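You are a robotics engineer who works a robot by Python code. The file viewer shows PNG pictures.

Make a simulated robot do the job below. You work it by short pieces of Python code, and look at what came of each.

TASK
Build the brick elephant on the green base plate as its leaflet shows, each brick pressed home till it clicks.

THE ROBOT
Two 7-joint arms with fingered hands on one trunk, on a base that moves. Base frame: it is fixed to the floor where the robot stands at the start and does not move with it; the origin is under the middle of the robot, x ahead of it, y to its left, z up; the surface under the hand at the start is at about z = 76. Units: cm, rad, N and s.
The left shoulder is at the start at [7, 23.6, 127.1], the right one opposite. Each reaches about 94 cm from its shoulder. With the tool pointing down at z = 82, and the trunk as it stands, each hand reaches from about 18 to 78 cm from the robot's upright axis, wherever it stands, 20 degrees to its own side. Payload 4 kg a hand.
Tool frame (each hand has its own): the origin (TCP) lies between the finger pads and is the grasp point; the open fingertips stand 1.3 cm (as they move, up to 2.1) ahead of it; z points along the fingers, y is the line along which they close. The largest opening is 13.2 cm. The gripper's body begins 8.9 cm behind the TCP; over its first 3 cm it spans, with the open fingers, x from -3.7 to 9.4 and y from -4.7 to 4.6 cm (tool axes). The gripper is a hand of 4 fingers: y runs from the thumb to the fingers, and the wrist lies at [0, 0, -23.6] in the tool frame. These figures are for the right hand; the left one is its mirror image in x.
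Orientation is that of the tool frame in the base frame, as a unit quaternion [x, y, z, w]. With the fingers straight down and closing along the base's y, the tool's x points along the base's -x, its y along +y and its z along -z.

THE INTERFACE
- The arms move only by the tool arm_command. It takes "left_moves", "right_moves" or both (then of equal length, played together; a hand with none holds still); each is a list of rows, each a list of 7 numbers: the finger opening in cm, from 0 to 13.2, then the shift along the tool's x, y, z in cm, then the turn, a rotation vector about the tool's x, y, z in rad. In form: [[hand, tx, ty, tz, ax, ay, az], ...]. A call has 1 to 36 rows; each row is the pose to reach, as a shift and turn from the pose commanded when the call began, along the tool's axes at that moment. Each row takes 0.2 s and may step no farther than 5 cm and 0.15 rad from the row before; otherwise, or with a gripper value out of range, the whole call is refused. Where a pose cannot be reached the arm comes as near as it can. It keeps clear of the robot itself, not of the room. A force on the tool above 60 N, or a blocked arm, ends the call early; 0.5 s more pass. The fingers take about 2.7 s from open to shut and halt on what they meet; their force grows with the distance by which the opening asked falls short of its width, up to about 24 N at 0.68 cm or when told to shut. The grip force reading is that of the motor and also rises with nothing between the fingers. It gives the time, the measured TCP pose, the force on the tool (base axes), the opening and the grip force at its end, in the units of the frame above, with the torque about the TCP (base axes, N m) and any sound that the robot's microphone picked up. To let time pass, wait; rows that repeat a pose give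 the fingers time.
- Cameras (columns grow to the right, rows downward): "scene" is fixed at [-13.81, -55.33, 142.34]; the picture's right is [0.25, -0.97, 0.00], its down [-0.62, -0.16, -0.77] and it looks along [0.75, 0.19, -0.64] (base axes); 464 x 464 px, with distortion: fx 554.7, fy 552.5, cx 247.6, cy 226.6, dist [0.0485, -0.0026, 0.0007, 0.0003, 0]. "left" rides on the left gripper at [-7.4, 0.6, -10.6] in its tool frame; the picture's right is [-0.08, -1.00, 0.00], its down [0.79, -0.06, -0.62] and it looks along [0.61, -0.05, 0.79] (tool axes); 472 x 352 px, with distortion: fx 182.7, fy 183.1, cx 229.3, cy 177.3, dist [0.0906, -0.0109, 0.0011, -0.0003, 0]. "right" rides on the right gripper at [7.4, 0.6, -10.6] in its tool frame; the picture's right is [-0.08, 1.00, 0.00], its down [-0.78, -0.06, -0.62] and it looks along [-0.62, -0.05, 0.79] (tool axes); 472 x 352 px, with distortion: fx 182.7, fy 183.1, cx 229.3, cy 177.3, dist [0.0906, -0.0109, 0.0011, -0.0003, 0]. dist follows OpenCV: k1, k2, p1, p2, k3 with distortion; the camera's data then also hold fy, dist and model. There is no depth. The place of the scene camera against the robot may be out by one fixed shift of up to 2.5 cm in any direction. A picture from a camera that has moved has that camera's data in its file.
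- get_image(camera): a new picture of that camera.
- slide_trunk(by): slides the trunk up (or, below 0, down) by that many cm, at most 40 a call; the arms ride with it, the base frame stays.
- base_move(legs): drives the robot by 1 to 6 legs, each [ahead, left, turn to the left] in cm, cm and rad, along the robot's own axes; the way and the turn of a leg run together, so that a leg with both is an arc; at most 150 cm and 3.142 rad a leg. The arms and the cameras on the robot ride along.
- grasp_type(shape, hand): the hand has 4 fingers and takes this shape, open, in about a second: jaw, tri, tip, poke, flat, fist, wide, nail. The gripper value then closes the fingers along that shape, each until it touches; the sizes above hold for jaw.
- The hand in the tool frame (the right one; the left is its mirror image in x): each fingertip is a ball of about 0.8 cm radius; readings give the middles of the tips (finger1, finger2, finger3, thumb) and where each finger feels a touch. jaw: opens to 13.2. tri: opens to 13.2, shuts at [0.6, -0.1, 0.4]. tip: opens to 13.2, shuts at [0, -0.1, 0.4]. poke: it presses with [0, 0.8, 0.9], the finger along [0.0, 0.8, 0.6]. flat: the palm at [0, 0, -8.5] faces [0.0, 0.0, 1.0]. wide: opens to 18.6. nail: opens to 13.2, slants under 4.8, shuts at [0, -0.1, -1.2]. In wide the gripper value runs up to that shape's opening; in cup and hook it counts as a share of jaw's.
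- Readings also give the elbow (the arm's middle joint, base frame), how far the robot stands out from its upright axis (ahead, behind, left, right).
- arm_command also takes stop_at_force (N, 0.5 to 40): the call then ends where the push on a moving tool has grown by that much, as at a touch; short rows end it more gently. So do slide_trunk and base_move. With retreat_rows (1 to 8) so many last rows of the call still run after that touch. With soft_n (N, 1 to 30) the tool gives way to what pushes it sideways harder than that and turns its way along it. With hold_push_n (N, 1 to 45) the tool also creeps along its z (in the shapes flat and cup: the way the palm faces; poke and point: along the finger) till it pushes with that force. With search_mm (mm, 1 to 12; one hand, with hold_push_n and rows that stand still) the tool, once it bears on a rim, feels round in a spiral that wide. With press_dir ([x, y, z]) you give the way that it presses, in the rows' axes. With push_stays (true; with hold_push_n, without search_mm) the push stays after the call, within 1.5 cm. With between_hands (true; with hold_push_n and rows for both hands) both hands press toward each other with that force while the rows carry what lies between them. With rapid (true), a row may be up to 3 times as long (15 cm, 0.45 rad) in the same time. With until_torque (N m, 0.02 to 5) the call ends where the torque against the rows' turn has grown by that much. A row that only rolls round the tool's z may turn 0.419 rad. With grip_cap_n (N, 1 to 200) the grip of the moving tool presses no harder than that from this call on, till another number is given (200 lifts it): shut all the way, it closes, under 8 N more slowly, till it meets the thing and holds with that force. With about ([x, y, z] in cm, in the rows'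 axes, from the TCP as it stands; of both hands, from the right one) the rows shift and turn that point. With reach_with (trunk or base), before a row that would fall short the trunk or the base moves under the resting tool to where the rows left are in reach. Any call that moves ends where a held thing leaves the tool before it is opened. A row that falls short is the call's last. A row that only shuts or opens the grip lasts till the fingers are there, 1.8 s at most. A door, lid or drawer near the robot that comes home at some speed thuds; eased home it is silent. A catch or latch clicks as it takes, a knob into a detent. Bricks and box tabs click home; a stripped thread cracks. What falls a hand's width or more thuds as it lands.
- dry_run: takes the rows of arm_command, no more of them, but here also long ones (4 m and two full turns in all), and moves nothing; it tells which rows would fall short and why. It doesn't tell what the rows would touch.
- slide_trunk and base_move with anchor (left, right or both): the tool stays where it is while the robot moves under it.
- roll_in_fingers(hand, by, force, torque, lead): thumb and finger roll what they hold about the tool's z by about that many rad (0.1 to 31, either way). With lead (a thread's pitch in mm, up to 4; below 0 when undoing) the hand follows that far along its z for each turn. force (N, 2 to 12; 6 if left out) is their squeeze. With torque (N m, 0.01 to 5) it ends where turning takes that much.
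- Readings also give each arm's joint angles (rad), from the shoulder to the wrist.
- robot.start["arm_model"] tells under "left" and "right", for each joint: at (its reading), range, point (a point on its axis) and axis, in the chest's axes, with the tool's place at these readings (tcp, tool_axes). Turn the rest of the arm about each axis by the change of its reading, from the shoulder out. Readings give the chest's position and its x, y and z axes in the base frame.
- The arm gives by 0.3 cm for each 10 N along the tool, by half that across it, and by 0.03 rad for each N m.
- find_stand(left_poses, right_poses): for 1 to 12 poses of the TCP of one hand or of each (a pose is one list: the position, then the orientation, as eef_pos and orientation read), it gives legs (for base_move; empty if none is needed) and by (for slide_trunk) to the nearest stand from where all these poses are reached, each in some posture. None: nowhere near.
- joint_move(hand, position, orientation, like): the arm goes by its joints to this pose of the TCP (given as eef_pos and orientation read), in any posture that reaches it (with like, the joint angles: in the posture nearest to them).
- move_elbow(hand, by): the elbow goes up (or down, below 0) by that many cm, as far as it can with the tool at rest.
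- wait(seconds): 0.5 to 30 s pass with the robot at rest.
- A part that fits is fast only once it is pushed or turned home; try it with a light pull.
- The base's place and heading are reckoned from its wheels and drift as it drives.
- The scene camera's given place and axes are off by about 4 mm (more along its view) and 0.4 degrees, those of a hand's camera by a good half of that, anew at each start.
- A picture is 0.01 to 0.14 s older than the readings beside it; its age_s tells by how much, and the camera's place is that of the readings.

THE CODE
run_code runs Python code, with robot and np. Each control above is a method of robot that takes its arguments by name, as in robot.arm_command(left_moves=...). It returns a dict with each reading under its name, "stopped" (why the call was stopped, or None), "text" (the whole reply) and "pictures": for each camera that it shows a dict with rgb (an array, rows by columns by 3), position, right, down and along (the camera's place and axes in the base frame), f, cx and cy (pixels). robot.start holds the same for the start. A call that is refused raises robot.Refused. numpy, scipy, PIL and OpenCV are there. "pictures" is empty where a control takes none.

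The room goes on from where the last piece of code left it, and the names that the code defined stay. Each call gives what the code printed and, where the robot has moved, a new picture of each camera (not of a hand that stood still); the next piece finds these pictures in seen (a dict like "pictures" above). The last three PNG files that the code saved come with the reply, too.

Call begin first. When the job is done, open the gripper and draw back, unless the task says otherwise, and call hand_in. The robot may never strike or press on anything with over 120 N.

Request:
begin()

```text
The code runs in /workdir/runs/start0.
time: 0.0
left_eef_pos: [48.49, -0.28, 106.13]
left_orientation: [-0.001, 1.0, 0.002, -0.002]
left_contact_force: [-0.5, -0.4, 0.7]
left_moment: [0.0, 0.04, -0.01]
left_finger_gap: 13.16
left_gripper_force: 0.1
left_shape: jaw
left_fingertips: [[-2.33, 7.37, 0.54], [0.02, 7.45, 0.49], [2.32, 7.42, 0.53], [0.03, -7.66, 0.32]]
left_joint angles: [2.033, 0.182, -1.834, 1.728, -1.325, 0.421, -1.602]
left_elbow: [38.34, 27.2, 141.82]
right_eef_pos: [35.43, -51.79, 99.49]
right_orientation: [0.0, 1.0, 0.001, -0.001]
right_contact_force: [-0.5, 0.3, -1.0]
right_moment: [-0.03, -0.01, -0.02]
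right_finger_gap: 13.19
right_gripper_force: 0.0
right_shape: jaw
right_fingertips: [[2.27, 7.38, 0.46], [-0.04, 7.36, 0.51], [-2.27, 7.35, 0.45], [0.02, -7.54, 0.39]]
right_joint angles: [0.009, 2.136, -0.38, 2.087, -0.977, 0.319, 0.501]
right_elbow: [9.88, -53.48, 144.64]
trunk travel left (down, up): [-75.0, 19.0]
robot x, y, heading: [-0.06, -0.04, -0.0]
stands out: [58.6, 28.8, 32.8, 61.5]
chest position: [0.41, -0.17, 126.96]
chest axes: [[1.0, 0.0, -0.0029], [0.0, 1.0, 0.0018], [0.0029, -0.0018, 1.0]]
at 0 s; pictures: scene, right, left
```

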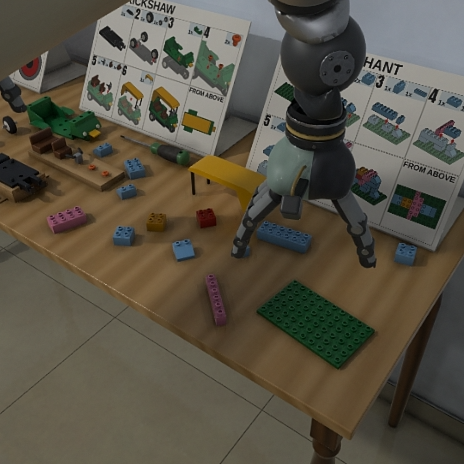

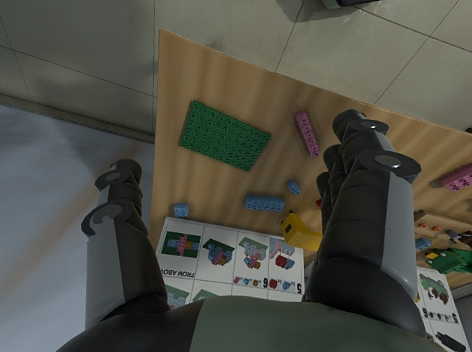

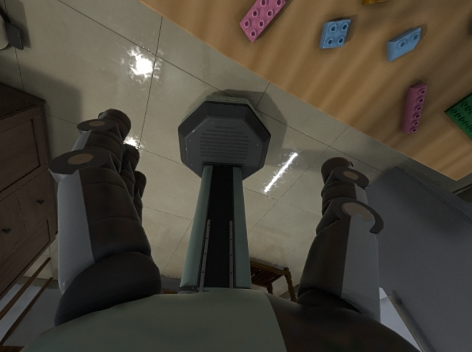

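```python
from PIL import Image
import cv2, os
print(robot.start.keys())
for k,v in robot.start['pictures'].items():
    print(k,{a:(b if a!='rgb' else b.shape) for a,b in v.items()})
print(robot.start['arm_model'])
def up(img,name,s=3,box=None):
    im=Image.fromarray(img)
    if box: im=im.crop(box)
    im=im.resize((int(im.width*s),int(im.height*s)),Image.LANCZOS); im.save(name)
P=robot.start['pictures']
up(P['scene']['rgb'],'a.png',3)
up(P['right']['rgb'],'b.png',3)
print(os.getcwd())
```

```text
dict_keys(['stopped', 'text', 'time', 'left_eef_pos', 'left_orientation', 'left_contact_force', 'left_moment', 'left_finger_gap', 'left_gripper_force', 'left_shape', 'left_fingertips', 'left_joint angles', 'left_elbow', 'right_eef_pos', 'right_orientation', 'right_contact_force', 'right_moment', 'right_finger_gap', 'right_gripper_force', 'right_shape', 'right_fingertips', 'right_joint angles', 'right_elbow', 'trunk travel left (down, up)', 'robot x, y, heading', 'stands out', 'chest position', 'chest axes', 'pictures', 'arm_model'])
scene {'position': array([-13.81, -55.33, 142.34]), 'right': array([ 0.2491, -0.9685,  0.    ]), 'down': array([-0.6153, -0.1582, -0.7723]), 'along': array([ 0.7479,  0.1924, -0.6353]), 'f': 554.7, 'cx': 247.6, 'cy': 226.6, 'fy': 552.5, 'dist': array([ 0.0485, -0.0026,  0.0007,  0.0003,  0.    ]), 'model': 'radial', 'age_s': 0.101, 'rgb': (464, 464, 3)}
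right {'position': array([ 28.15, -51.14, 110.19]), 'right': array([7.68e-02, 9.97e-01, 7.00e-04]), 'down': array([ 0.786 , -0.061 ,  0.6153]), 'along': array([ 0.6135, -0.0466, -0.7884]), 'f': 182.7, 'cx': 229.3, 'cy': 177.3, 'fy': 183.1, 'dist': array([ 0.0906, -0.0109,  0.0011, -0.0003,  0.    ]), 'model': 'radial', 'age_s': 0.025, 'rgb': (352, 472, 3)}
left {'position': array([ 56.09,   0.21, 116.51]), 'right': array([ 0.076 , -0.9971, -0.0018]), 'down': array([-0.7843, -0.0609,  0.6174]), 'along': array([-0.6157, -0.0456, -0.7867]), 'f': 182.7, 'cx': 229.3, 'cy': 177.3, 'fy': 183.1, 'dist': array([ 0.0906, -0.0109,  0.0011, -0.0003,  0.    ]), 'model': 'radial', 'age_s': 0.035, 'rgb': (352, 472, 3)}
{'left': {'at': [2.03383, 0.18221, -1.83434, 1.72857, -1.32401, 0.4201, -1.60308], 'range': [[-1.15192, 2.96706], [-0.40143, 2.56563], [-2.56563, 2.56563], [0.03491, 2.51327], [-1.46608, 1.46608], [-2.00713, 2.00713], [-3.00197, 3.00197]], 'point': [[6.63, 16.45, 0.02], [6.63, 23.78, 0.0], [15.79, 25.68, 4.6], [38.01, 27.12, 14.86], [44.56, 0.13, 9.99], [47.8, 0.22, 2.84], [47.82, 0.21, -2.66]], 'axis': [[0.0, -1.0, 0.0018], [-0.4492, 0.0016, 0.8934], [-0.8787, -0.182, -0.4414], [0.3915, 0.2547, -0.8842], [-0.9107, -0.0305, -0.412], [-0.0322, 0.9995, -0.0026], [-0.0047, 0.0025, 1.0]], 'slides': [False, False, False, False, False, False, False], 'tcp': [47.91, 0.16, -20.8], 'tool_axes': [[-1.0, 0.0, -0.0047], [0.0, 1.0, -0.0025], [0.0047, -0.0025, -1.0]]}, 'right': {'at': [0.00925, 2.13698, -0.38101, 2.08706, -0.97651, 0.32009, 0.50073], 'range': [[-1.15192, 2.96706], [-0.40143, 2.56563], [-2.56563, 2.56563], [0.03491, 2.51327], [-1.46608, 1.46608], [-2.00713, 2.00713], [-3.00197, 3.00197]], 'point': [[6.63, -16.0, 0.08], [6.63, -23.32, 0.09], [6.56, -32.11, 5.69], [9.33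, -53.23, 17.83], [33.56, -49.06, 4.02], [34.78, -51.24, -3.41], [34.8, -51.26, -8.91]], 'axis': [[0.0, -1.0, 0.0018], [-0.9999, 0.0, -0.0122], [-0.0065, -0.843, 0.5379], [0.3624, 0.4994, 0.787], [0.4543, -0.8319, 0.3187], [0.8772, 0.4802, 0.0029], [0.0045, -0.0023, -1.0]], 'slides': [False, False, False, False, False, False, False], 'tcp': [34.88, -51.3, -27.05], 'tool_axes': [[-1.0, -0.0002, -0.0045], [-0.0001, 1.0, -0.0023], [0.0045, -0.0023, -1.0]]}}
/workdir/runs/start0
at 0 s; pictures: a.png, b.png
```

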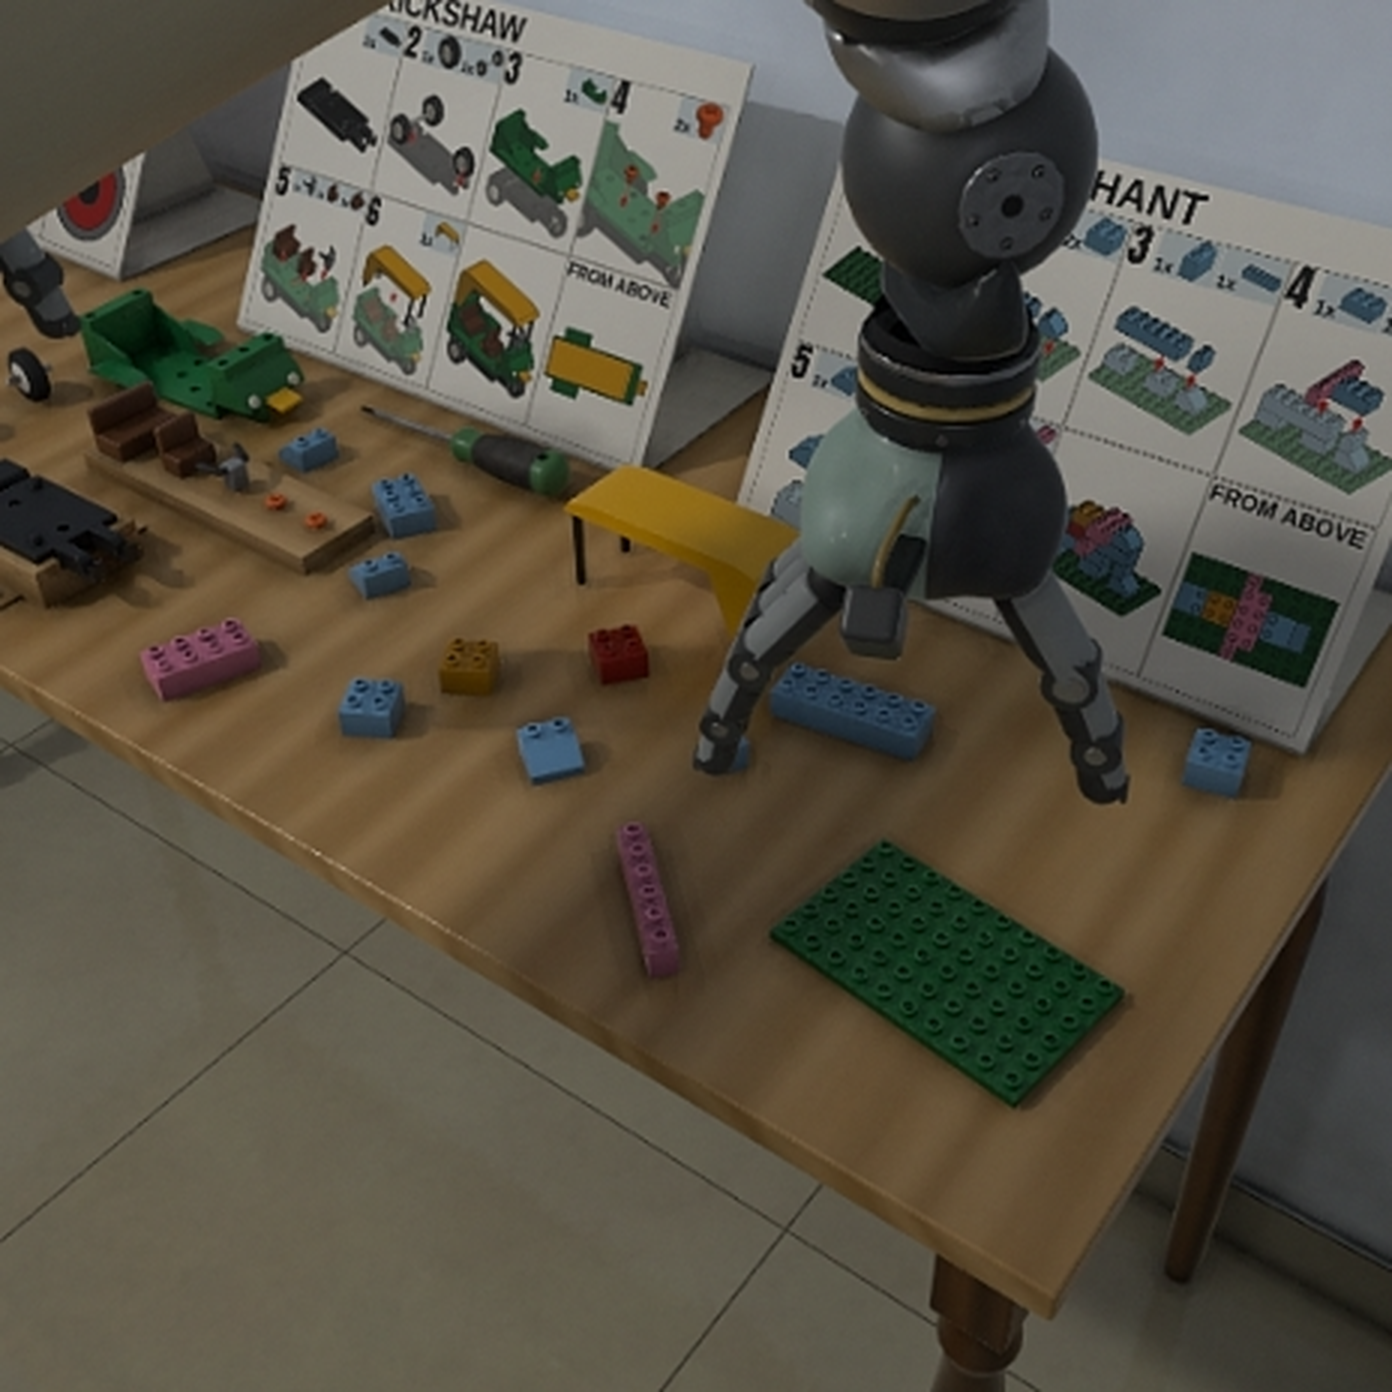

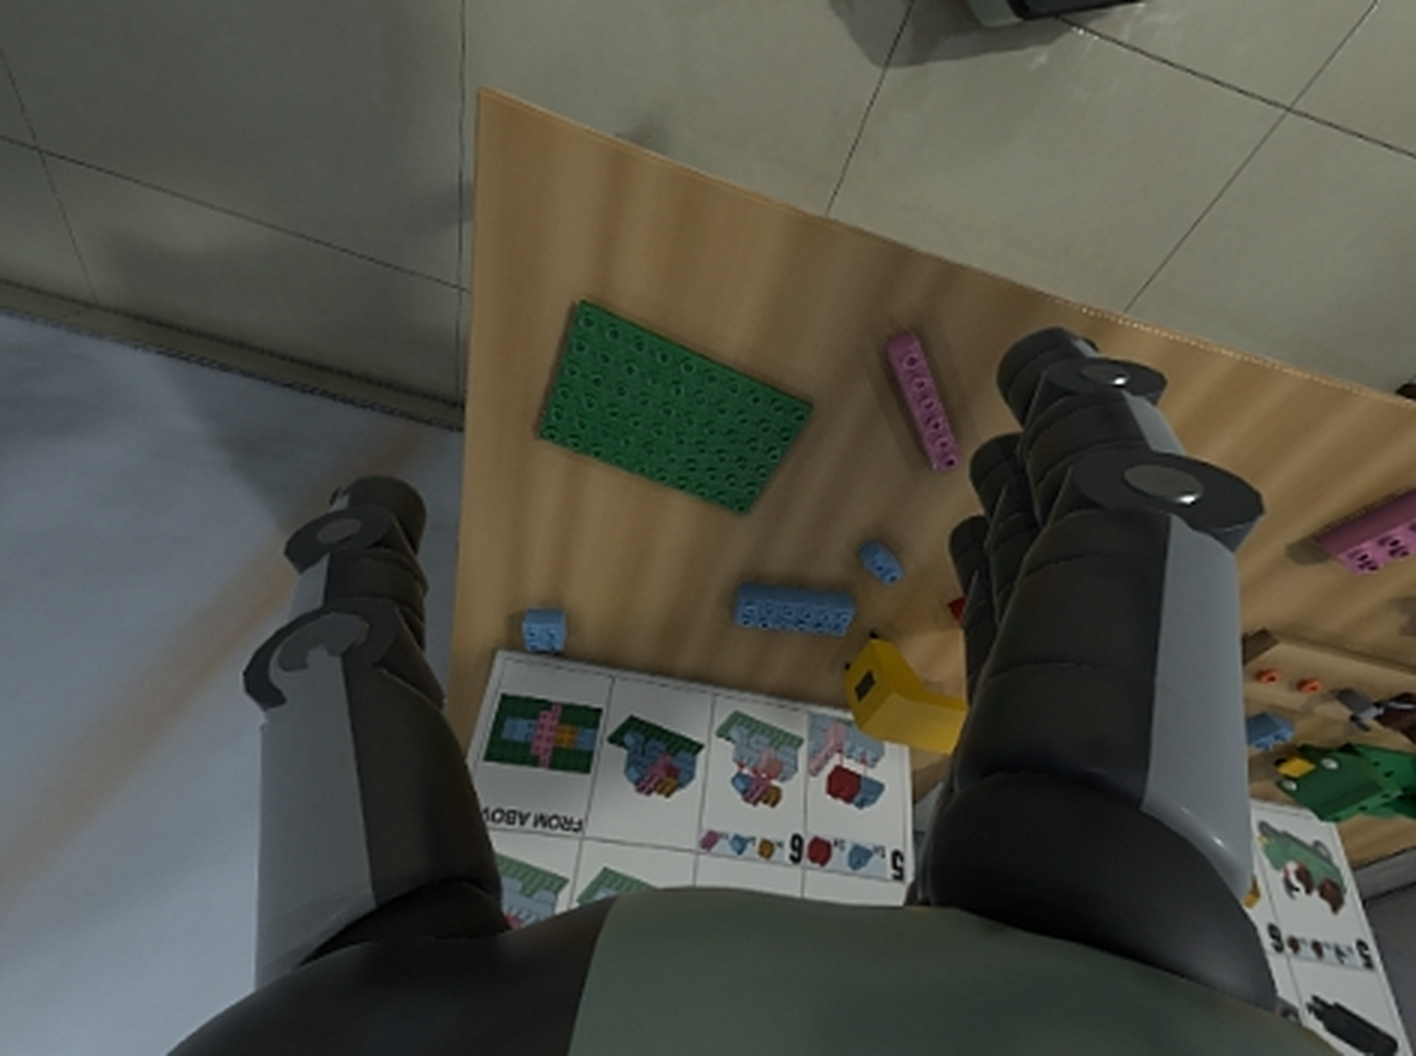

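```python
from scipy.spatial.transform import Rotation as Rot
import time
def KD(p):
    return np.array([[p['f'],0,p['cx']],[0,p['fy'],p['cy']],[0,0,1.]]),np.array(p['dist'],float)
def camR(p):
    R=np.array([p['right'],p['down'],p['along']],float).T
    u,s,vt=np.linalg.svd(R); return u@vt
def ray(p,uv):
    K,D=KD(p)
    n=cv2.undistortPointsIter(np.array(uv,float).reshape(-1,1,2),K,D,None,None,(cv2.TERM_CRITERIA_COUNT|cv2.TERM_CRITERIA_EPS,50,1e-9)).reshape(-1,2)
    d=np.c_[n,np.ones(len(n))]@camR(p).T
    return d/np.linalg.norm(d,axis=1)[:,None]
def onz(p,uv,z):
    d=ray(p,uv); o=np.array(p['position'])
    return o+d*((z-o[2])/d[:,2])[:,None]
def proj(p,X):
    K,D=KD(p); X=np.array(X,float).reshape(-1,3)
    c=(X-np.array(p['position']))@camR(p)
    return cv2.projectPoints(c,np.zeros(3),np.zeros(3),K,D)[0].reshape(-1,2)
def tri(obs):
    A=np.zeros((3,3));b=np.zeros(3)
    for p,uv in obs:
        d=ray(p,uv)[0];M=np.eye(3)-np.outer(d,d);A+=M;b+=M@np.array(p['position'])
    return np.linalg.solve(A,b)
np.set_printoptions(precision=2,suppress=True,linewidth=150)
S0=P['scene'];R0=P['right']
f=lambda a:(np.array(a)+0.5)/3-0.5
for n,a,b in [('plate near',(1015,1103),(583,298)),('plate right',(1124,993),(540,437)),('plate far',(885,843),(748,514)),('plate left',(771,935),(813,405)),('table corner',(1055,1297),(480,88)),('leaf BR',(1305,750),(498,650))]:
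    print(n,tri([(S0,f(a)),(R0,f(b))]),onz(S0,f(a),76),onz(R0,f(b),76))
for n,a in [('edge',(0,675)),('edge',(500,985)),('leafBL',(740,505)),('pink6',(648,900)),('b26',(850,720)),('red',(620,660)),('yel',(470,672)),('b22',(372,715)),('slope',(550,760)),('pink24',(200,665)),('s1',(380,580)),('s2',(405,510)),('s3',(308,452)),('b22r',(1217,770))]:
    print(n,onz(S0,f(a),76.5))
```

```text
plate near [ 36.07 -56.67  77.57] [[ 36.67 -55.71  76.  ]] [[ 36.92 -58.    76.  ]]
plate right [ 43.28 -60.82  78.9 ] [[ 44.81 -60.22  76.  ]] [[ 45.6  -62.77  76.  ]]
plate far [ 53.92 -47.35  74.74] [[ 52.35 -46.48  76.  ]] [[ 53.27 -48.49  76.  ]]
plate left [ 45.86 -42.55  73.75] [[ 44.1  -41.92  76.  ]] [[ 44.66 -44.11  76.  ]]
table corner [ 27.33 -59.61  76.56] [[ 27.11 -58.6   76.  ]] [[ 27.7  -60.88  76.  ]]
leaf BR [ 59.48 -67.96  82.18] [[ 66.31 -69.14  76.  ]] [[ 67.14 -71.96  76.  ]]
edge [[52.79  9.41 76.5 ]]
edge [[ 36.97 -29.48  76.5 ]]
leafBL [[ 82.86 -30.18  76.5 ]]
pink6 [[ 44.44 -35.04  76.5 ]]
b26 [[ 61.67 -42.55  76.5 ]]
red [[ 63.77 -27.29  76.5 ]]
yel [[ 60.28 -18.57  76.5 ]]
b22 [[ 54.92 -14.38  76.5 ]]
slope [[ 53.73 -26.19  76.5 ]]
pink24 [[56.74 -1.97 76.5 ]]
s1 [[67.98 -9.09 76.5 ]]
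s2 [[76.28 -7.31 76.5 ]]
s3 [[81.71  2.77 76.5 ]]
b22r [[ 62.62 -64.12  76.5 ]]
at 0 s; pictures: none, as the robot has not moved
```

```python
last=dict(robot.start)
G={'left':13.2,'right':13.2}
def upd(r):
    global last
    for k,v in r.items():
        last[k]=v
    return r
def pose(h):
    return np.array(last[h+'_eef_pos'],float),Rot.from_quat(last[h+'_orientation'])
def Rdown(yaw=0,tilt=0,roll=0):
    # yaw (deg) about base z; tilt>0: fingers swing toward tool -x (away from robot for right hand at yaw 0)
    return Rot.from_euler('z',yaw,degrees=True)*Rot.from_quat([0,1,0,0])*Rot.from_euler('y',-tilt,degrees=True)*Rot.from_euler('x',roll,degrees=True)
def rows_to(h,pos,R=None,g=None,step=3.5,astep=0.11,n=None):
    p0,R0_=pose(h)
    if R is None:R=R0_
    if g is None:g=G[h]
    d=R0_.inv().apply(np.array(pos,float)-p0); rv=(R0_.inv()*R).as_rotvec()
    if n is None:n=int(max(1,np.ceil(np.linalg.norm(d)/step),np.ceil(np.linalg.norm(rv)/astep)))
    return [[g,*(d*(i/n)),*(rv*(i/n))] for i in range(1,n+1)]
def cmd(h,rows,**kw):
    rows=[[float(x) for x in r] for r in rows]
    r=upd(robot.arm_command(**{h+'_moves':rows},**kw)); G[h]=rows[-1][0]
    if r['stopped']: print('STOPPED:',r['stopped'])
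    return r
def move(h,pos,R=None,g=None,step=3.5,astep=0.11,**kw):
    if R is None:R=pose(h)[1]
    while True:
        rows=rows_to(h,pos,R,g,step,astep)
        r=cmd(h,rows[:36],**kw)
        if len(rows)<=36 or r['stopped']:break
    p,Rm=pose(h); e=np.linalg.norm(p-pos); a=(Rm.inv()*R).magnitude()
    if e>0.4 or a>0.03: print('move err',h,p-pos,round(a,3))
    return r
def dry(h,pos,R=None):
    rows=rows_to(h,pos,R,n=12)
    r=robot.dry_run(**{h+'_moves':[[float(x) for x in q] for q in rows]}); return r['text']
def pic(c):
    r=robot.get_image(camera=c); return r['pictures'][c]
print(Rdown(0,20).apply([0,0,1]))
print(dry('right',[22,-66,100],Rdown()))
r=move('right',np.array([22,-66,100.]),Rdown())
print(r['text'])
S1=pic('scene'); up(S1['rgb'],'a.png',6,(230,30,464,260))
```

```text
[ 0.34  0.   -0.94]
every row is in reach
right fingertips at the last pose, as now bent (base frame): [[19.6, -58.4, 99.7], [21.9, -58.4, 99.7], [24.2, -58.4, 99.7], [21.9, -73.3, 99.8]]
time: 2.3
left_eef_pos: [48.48, -0.29, 106.16]
left_orientation: [-0.001, 1.0, 0.002, -0.002]
left_contact_force: [-0.2, -0.6, 0.4]
left_moment: [0.0, -0.01, -0.03]
left_finger_gap: 13.16
left_gripper_force: 0.0
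left_shape: jaw
left_fingertips: [[-2.33, 7.37, 0.54], [0.02, 7.45, 0.49], [2.32, 7.42, 0.53], [0.03, -7.66, 0.32]]
left_joint angles: [2.033, 0.182, -1.836, 1.726, -1.325, 0.422, -1.606]
left_elbow: [38.35, 27.14, 141.85]
right_eef_pos: [21.97, -65.72, 100.13]
right_orientation: [-0.001, 1.0, 0.0, -0.001]
right_contact_force: [-0.1, -0.3, 0.2]
right_moment: [-0.01, 0.01, 0.01]
right_finger_gap: 13.19
right_gripper_force: 0.1
right_shape: jaw
right_fingertips: [[2.27, 7.38, 0.46], [-0.04, 7.36, 0.51], [-2.27, 7.35, 0.45], [0.02, -7.54, 0.39]]
right_joint angles: [0.339, 2.304, -1.056, 1.929, -0.78, 0.445, 0.033]
right_elbow: [1.54, -51.12, 147.46]
right joints allow a turn about the tool's z of: [3.142, -3.316]
trunk travel left (down, up): [-75.0, 19.0]
robot x, y, heading: [-0.06, -0.04, -0.0]
stands out: [58.6, 28.8, 32.8, 74.4]
chest position: [0.25, -0.25, 127.09]
chest axes: [[1.0, -0.0001, -0.0023], [0.0001, 1.0, 0.0021], [0.0023, -0.0021, 1.0]]
at 2 s; pictures: scene, right, a.png
```

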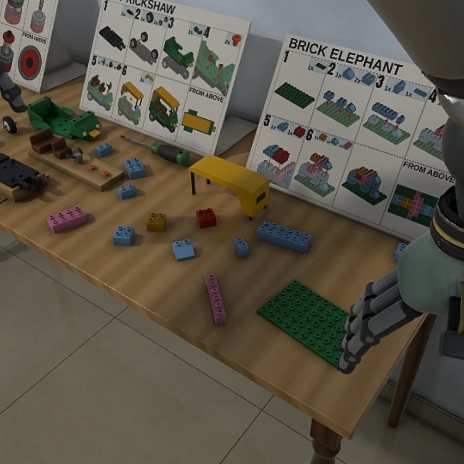

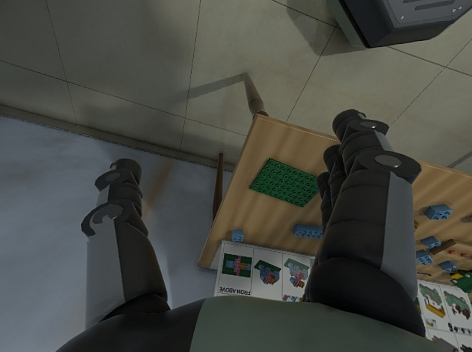

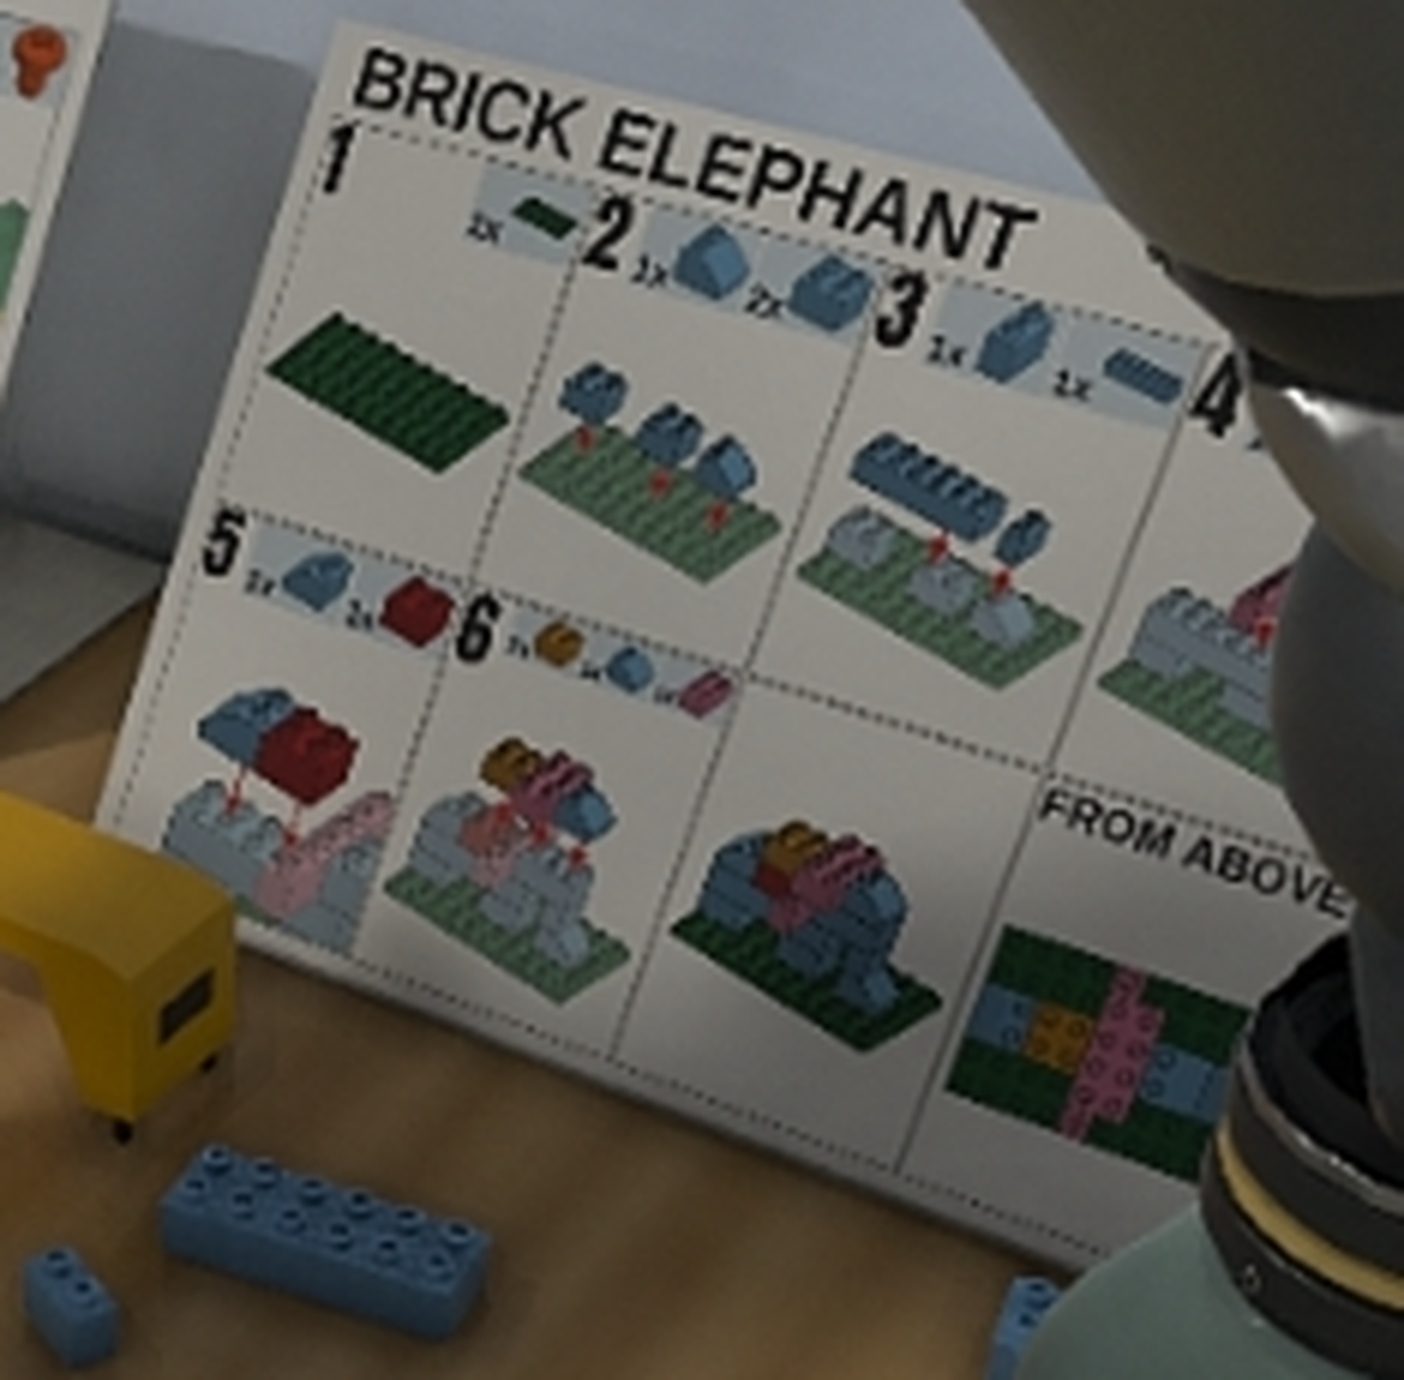

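```python
r=move('right',np.array([32,-40,106.]),Rdown())
r=upd(robot.base_move(legs=[[0,0,-0.358],[22,0,0]]))
print(r['text'])
```

```text
time: 8.0
left_eef_pos: [66.24, -25.39, 105.92]
left_orientation: [0.18, 0.984, 0.0, -0.002]
left_contact_force: [-0.2, -0.1, 0.1]
left_moment: [-0.04, -0.01, -0.02]
left_finger_gap: 13.16
left_gripper_force: 0.0
left_shape: jaw
left_fingertips: [[-2.33, 7.37, 0.54], [0.02, 7.45, 0.49], [2.32, 7.42, 0.53], [0.03, -7.66, 0.32]]
left_joint angles: [2.035, 0.18, -1.834, 1.723, -1.326, 0.426, -1.607]
left_elbow: [66.26, 3.25, 141.87]
right_eef_pos: [36.68, -56.62, 106.11]
right_orientation: [0.181, 0.984, -0.001, -0.001]
right_contact_force: [0.8, 0.0, 0.3]
right_moment: [0.0, 0.0, 0.0]
right_finger_gap: 13.19
right_gripper_force: 0.0
right_shape: jaw
right_fingertips: [[2.27, 7.38, 0.46], [-0.04, 7.36, 0.51], [-2.27, 7.35, 0.45], [0.02, -7.54, 0.39]]
right_joint angles: [0.127, 2.302, -0.175, 2.443, -0.974, 0.433, 0.894]
right_elbow: [9.67, -56.69, 149.95]
trunk travel left (down, up): [-74.9, 19.1]
robot x, y, heading: [20.54, -7.95, -0.362]
stands out: [58.7, 28.8, 32.8, 58.4]
chest position: [21.22, -8.2, 126.98]
chest axes: [[0.9346, -0.3556, -0.004], [0.3556, 0.9346, 0.0015], [0.0032, -0.0028, 1.0]]
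at 8 s; pictures: scene, right, left
```

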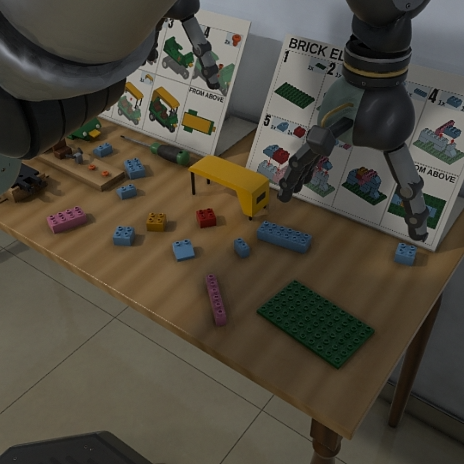

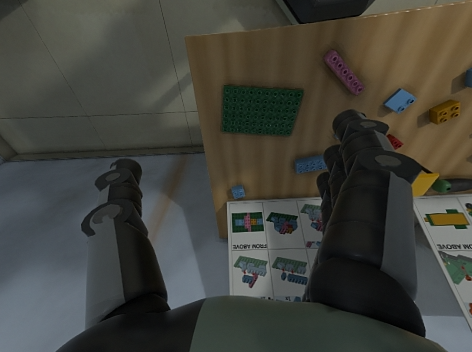

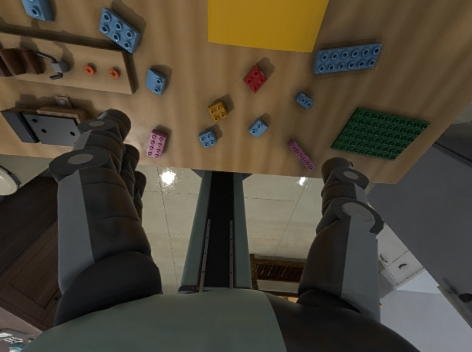

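```python
H=-20.7
RT=Rot.from_euler('z',H,degrees=True)
def T(u,v,z): return RT.apply([u,v,z])
def Ti(X): return RT.inv().apply(X)
R1=seen['right'];S2=seen['scene'];L1=seen['left']
up(R1['rgb'],'a.png',3);up(L1['rgb'],'b.png',3)
Sc=dict(S1);Sc['position']=S1['position']+np.array([0.6,-2.2,0])
for n,a in [('BR',(435,250)),('BL',(246,168))]: print(n,Ti(onz(Sc,a,76)))
d=Ti(ray(Sc,(286,34))[0]);o=Ti(Sc['position'])
for vv in (-2,-1,0): print(o+d*(vv-o[1])/d[1])
print(Ti(onz(R1,(227,202),76)))
print(Ti(pose('right')[0]),Ti(pose('left')[0]))
```

```text
BR [[ 87.76 -43.16  76.  ]]
BL [[90.1  -0.29 76.  ]]
[101.4   -2.   102.01]
[103.05  -1.   101.3 ]
[104.71   0.   100.59]
[[ 88.4  -43.57  76.  ]]
[ 54.33 -40.   106.11] [ 70.94  -0.34 105.92]
at 8 s; pictures: a.png, b.png
```

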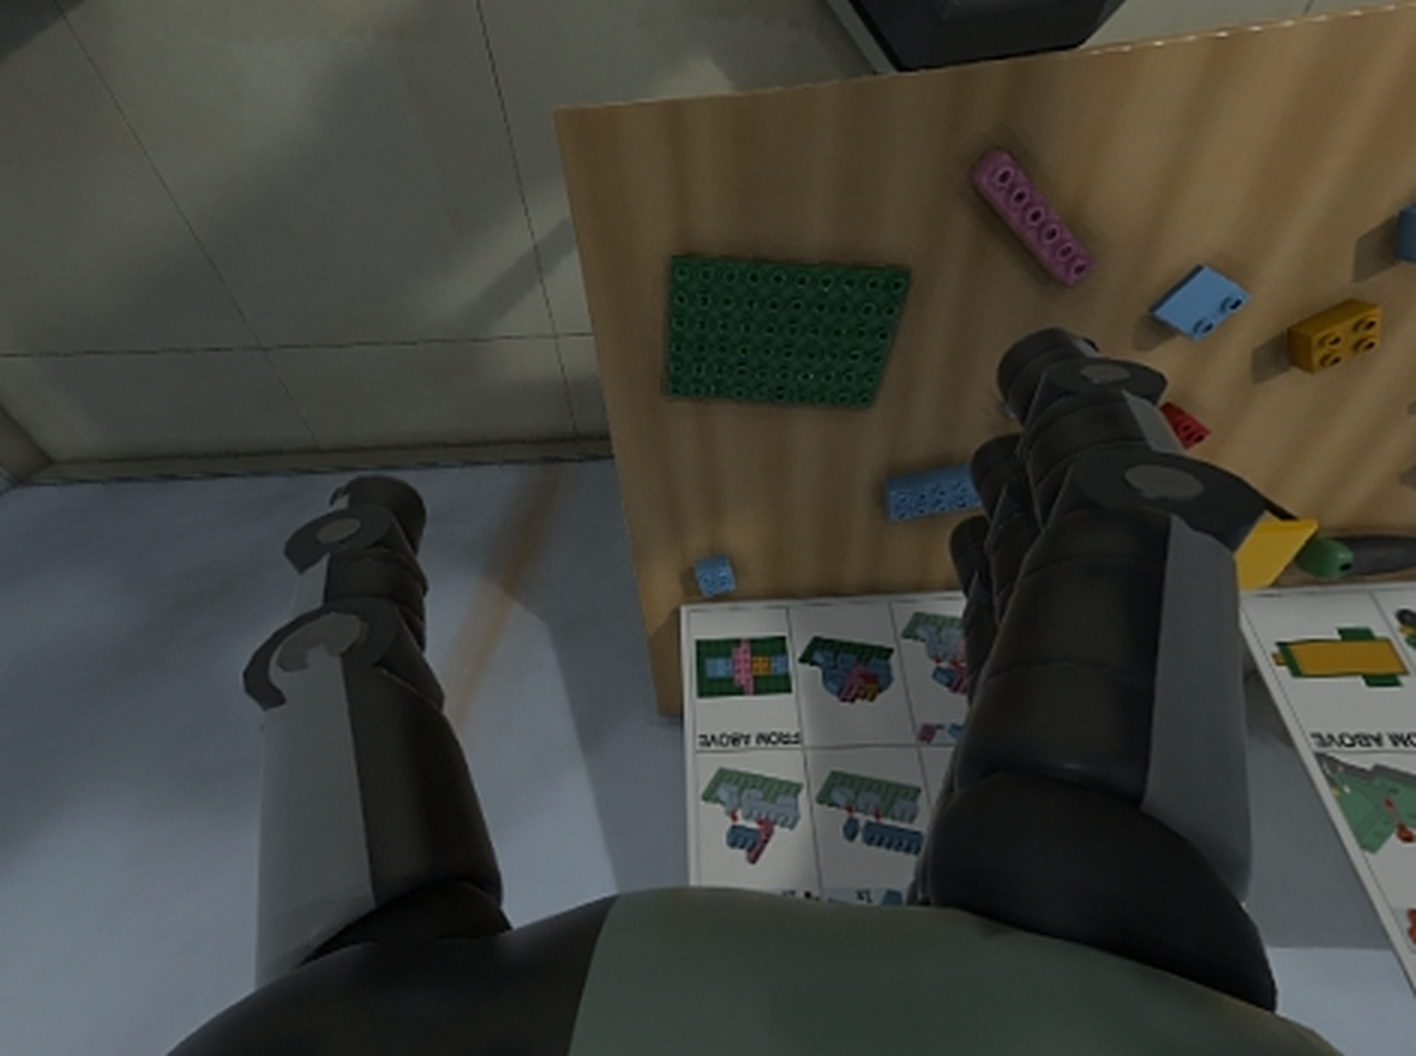

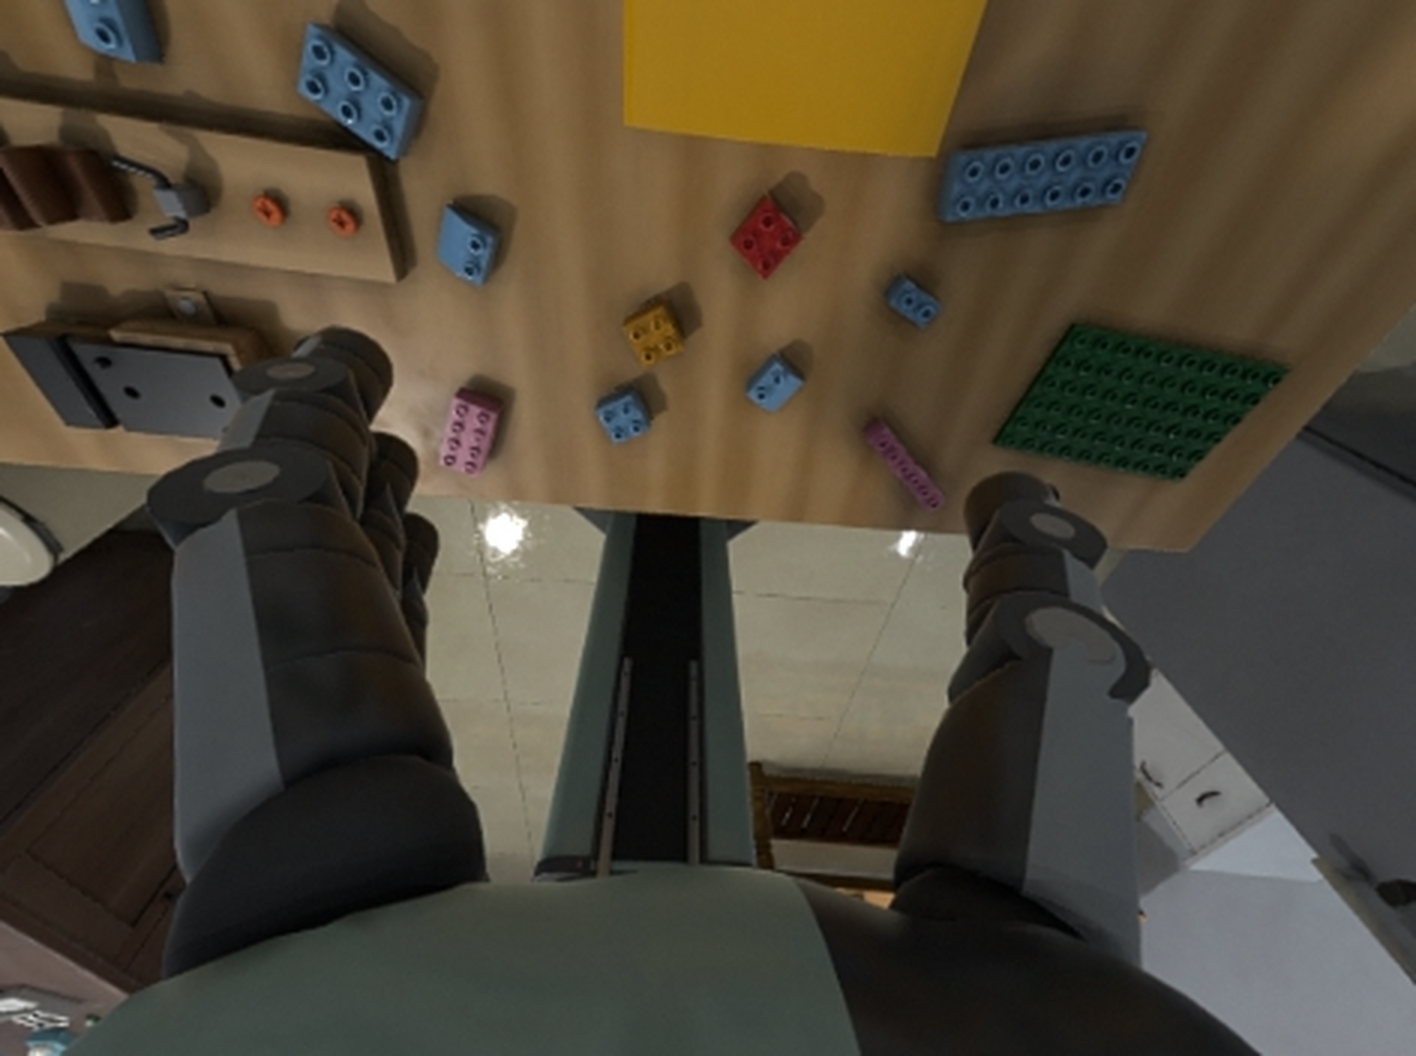

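```python
r=move('left',T(58,28,108),Rdown(H))
Rv=Rdown(H,50)
print(dry('right',T(82,-30,97),Rv))
r=move('right',T(82,-30,97),Rv)
A=pic('right'); up(A['rgb'][::-1,::-1].copy(),'a.png',3)
print(Ti(A['position']),r['right_joint angles'])
```

```text
move err left [-0.17  0.36  0.22] 0.004
every row is in reach
right fingertips at the last pose, as now bent (base frame): [[67.7, -49.8, 94.9], [69.0, -50.3, 96.7], [70.4, -50.8, 98.5], [63.7, -64.2, 96.7]]
[ 69.11 -29.46  98.28] [-0.909, 2.269, 0.347, 2.19, -0.243, -0.742, 0.827]
at 14 s; pictures: scene, right, left, a.png
```

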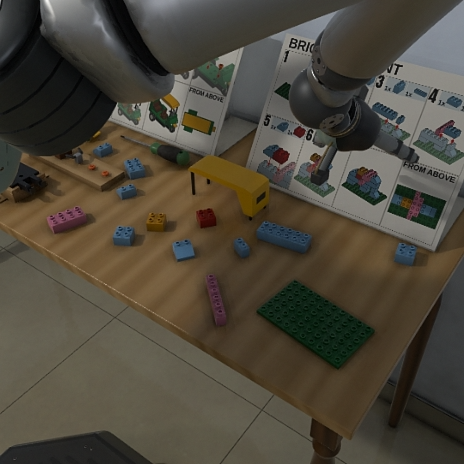

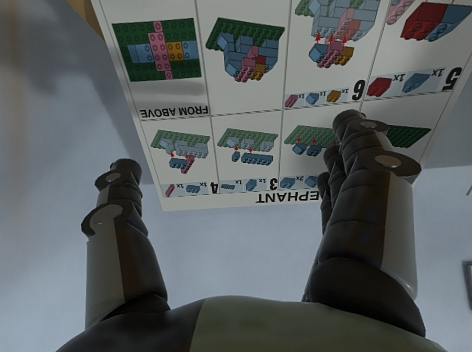

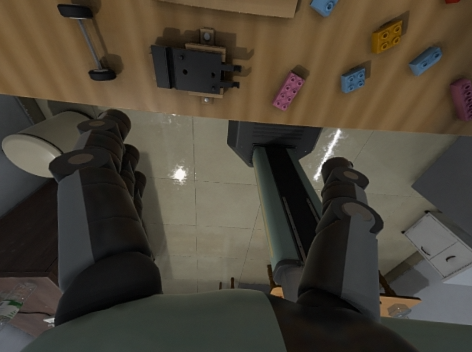

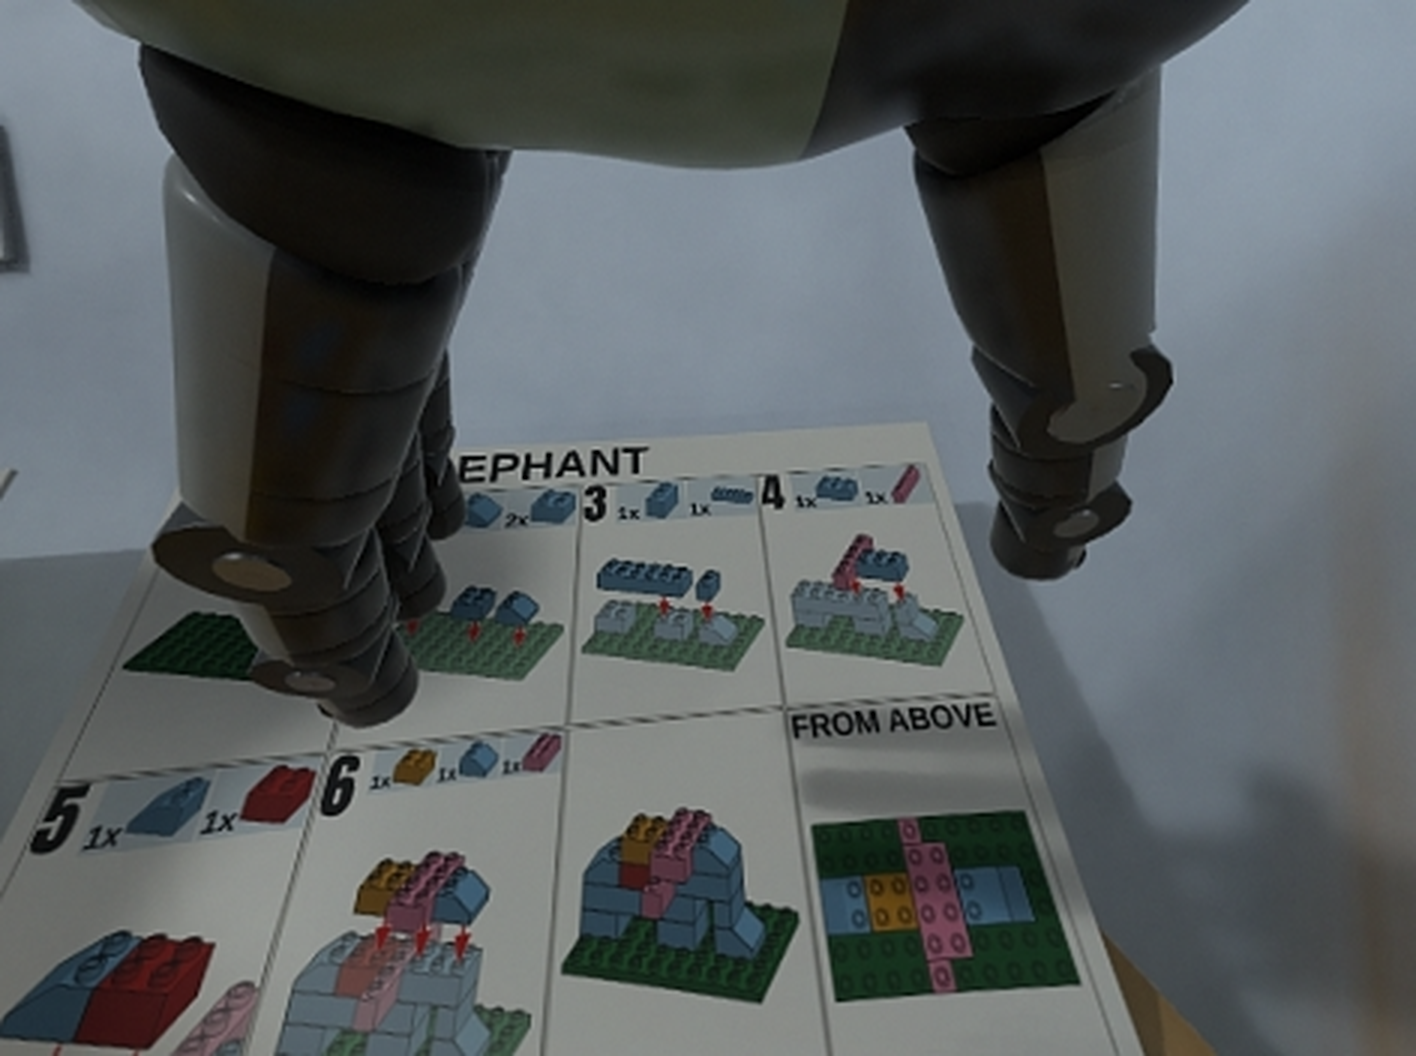

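```python
def fl(a,s=3): # from flipped upscaled right pic
    a=(np.array(a,float)+0.5)/s-0.5
    return np.array([471-a[0],351-a[1]])
pts=[tri([(A,fl((783,708))),(R1,f((804,747)))]),tri([(A,fl((569,724))),(R1,f((923,744)))]),tri([(A,fl((1080,985))),(R1,f((696,639)))]),tri([(A,fl((1027,811))),(R1,f((697,697)))])]
for p in pts: print(Ti(p))
print(last['right_elbow'])
```

```text
[ 94.12 -32.77  88.65]
[ 92.11 -23.35  89.66]
[ 89.15 -42.18  79.94]
[ 91.78 -42.3   84.67]
[28.48, -63.54, 139.13]
at 14 s; pictures: none, as the robot has not moved
```

```python
def rect(p,vc,zc,w=14,h=14,s=70):
    n=np.array([np.sin(np.radians(23)),0,np.cos(np.radians(23))])
    c=np.array([88.2+0.42*(zc-76),vc,zc])
    a=(np.arange(int(w*s))/s-w/2); b=(np.arange(int(h*s))/s-h/2)
    aa,bb=np.meshgrid(a,b)
    X=c+aa[...,None]*np.array([0,-1,0])-bb[...,None]*n
    uv=proj(p,RT.apply(X.reshape(-1,3))).reshape(*aa.shape,2).astype(np.float32)
    return cv2.remap(p['rgb'],uv[...,0],uv[...,1],cv2.INTER_LANCZOS4)
def bright(im,g=1.5): return np.clip(im.astype(float)*g,0,255).astype(np.uint8)
LP={}
r=move('right',T(90,-38.5,99.5),Rv)
r=move('right',T(93.3,-38.5,99.5),Rv,stop_at_force=4)
for i,v in [(4,-38),(3,-27.5),(2,-17)]:
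    r=move('right',T(93.3,v-0.5,99.5),Rv,step=2)
    LP[i]=pic('right'); print(r['right_contact_force'])
    Image.fromarray(bright(rect(LP[i],v,94.3))).save(f'p{i}.png')
```

```text
[-0.2, 0.5, -0.5]
[-0.4, -0.4, -0.1]
move err right [-0.94 -2.39  0.18] 0.003
[-0.1, -0.3, -0.3]
at 21 s; pictures: scene, right, p4.png, p3.png, p2.png
```

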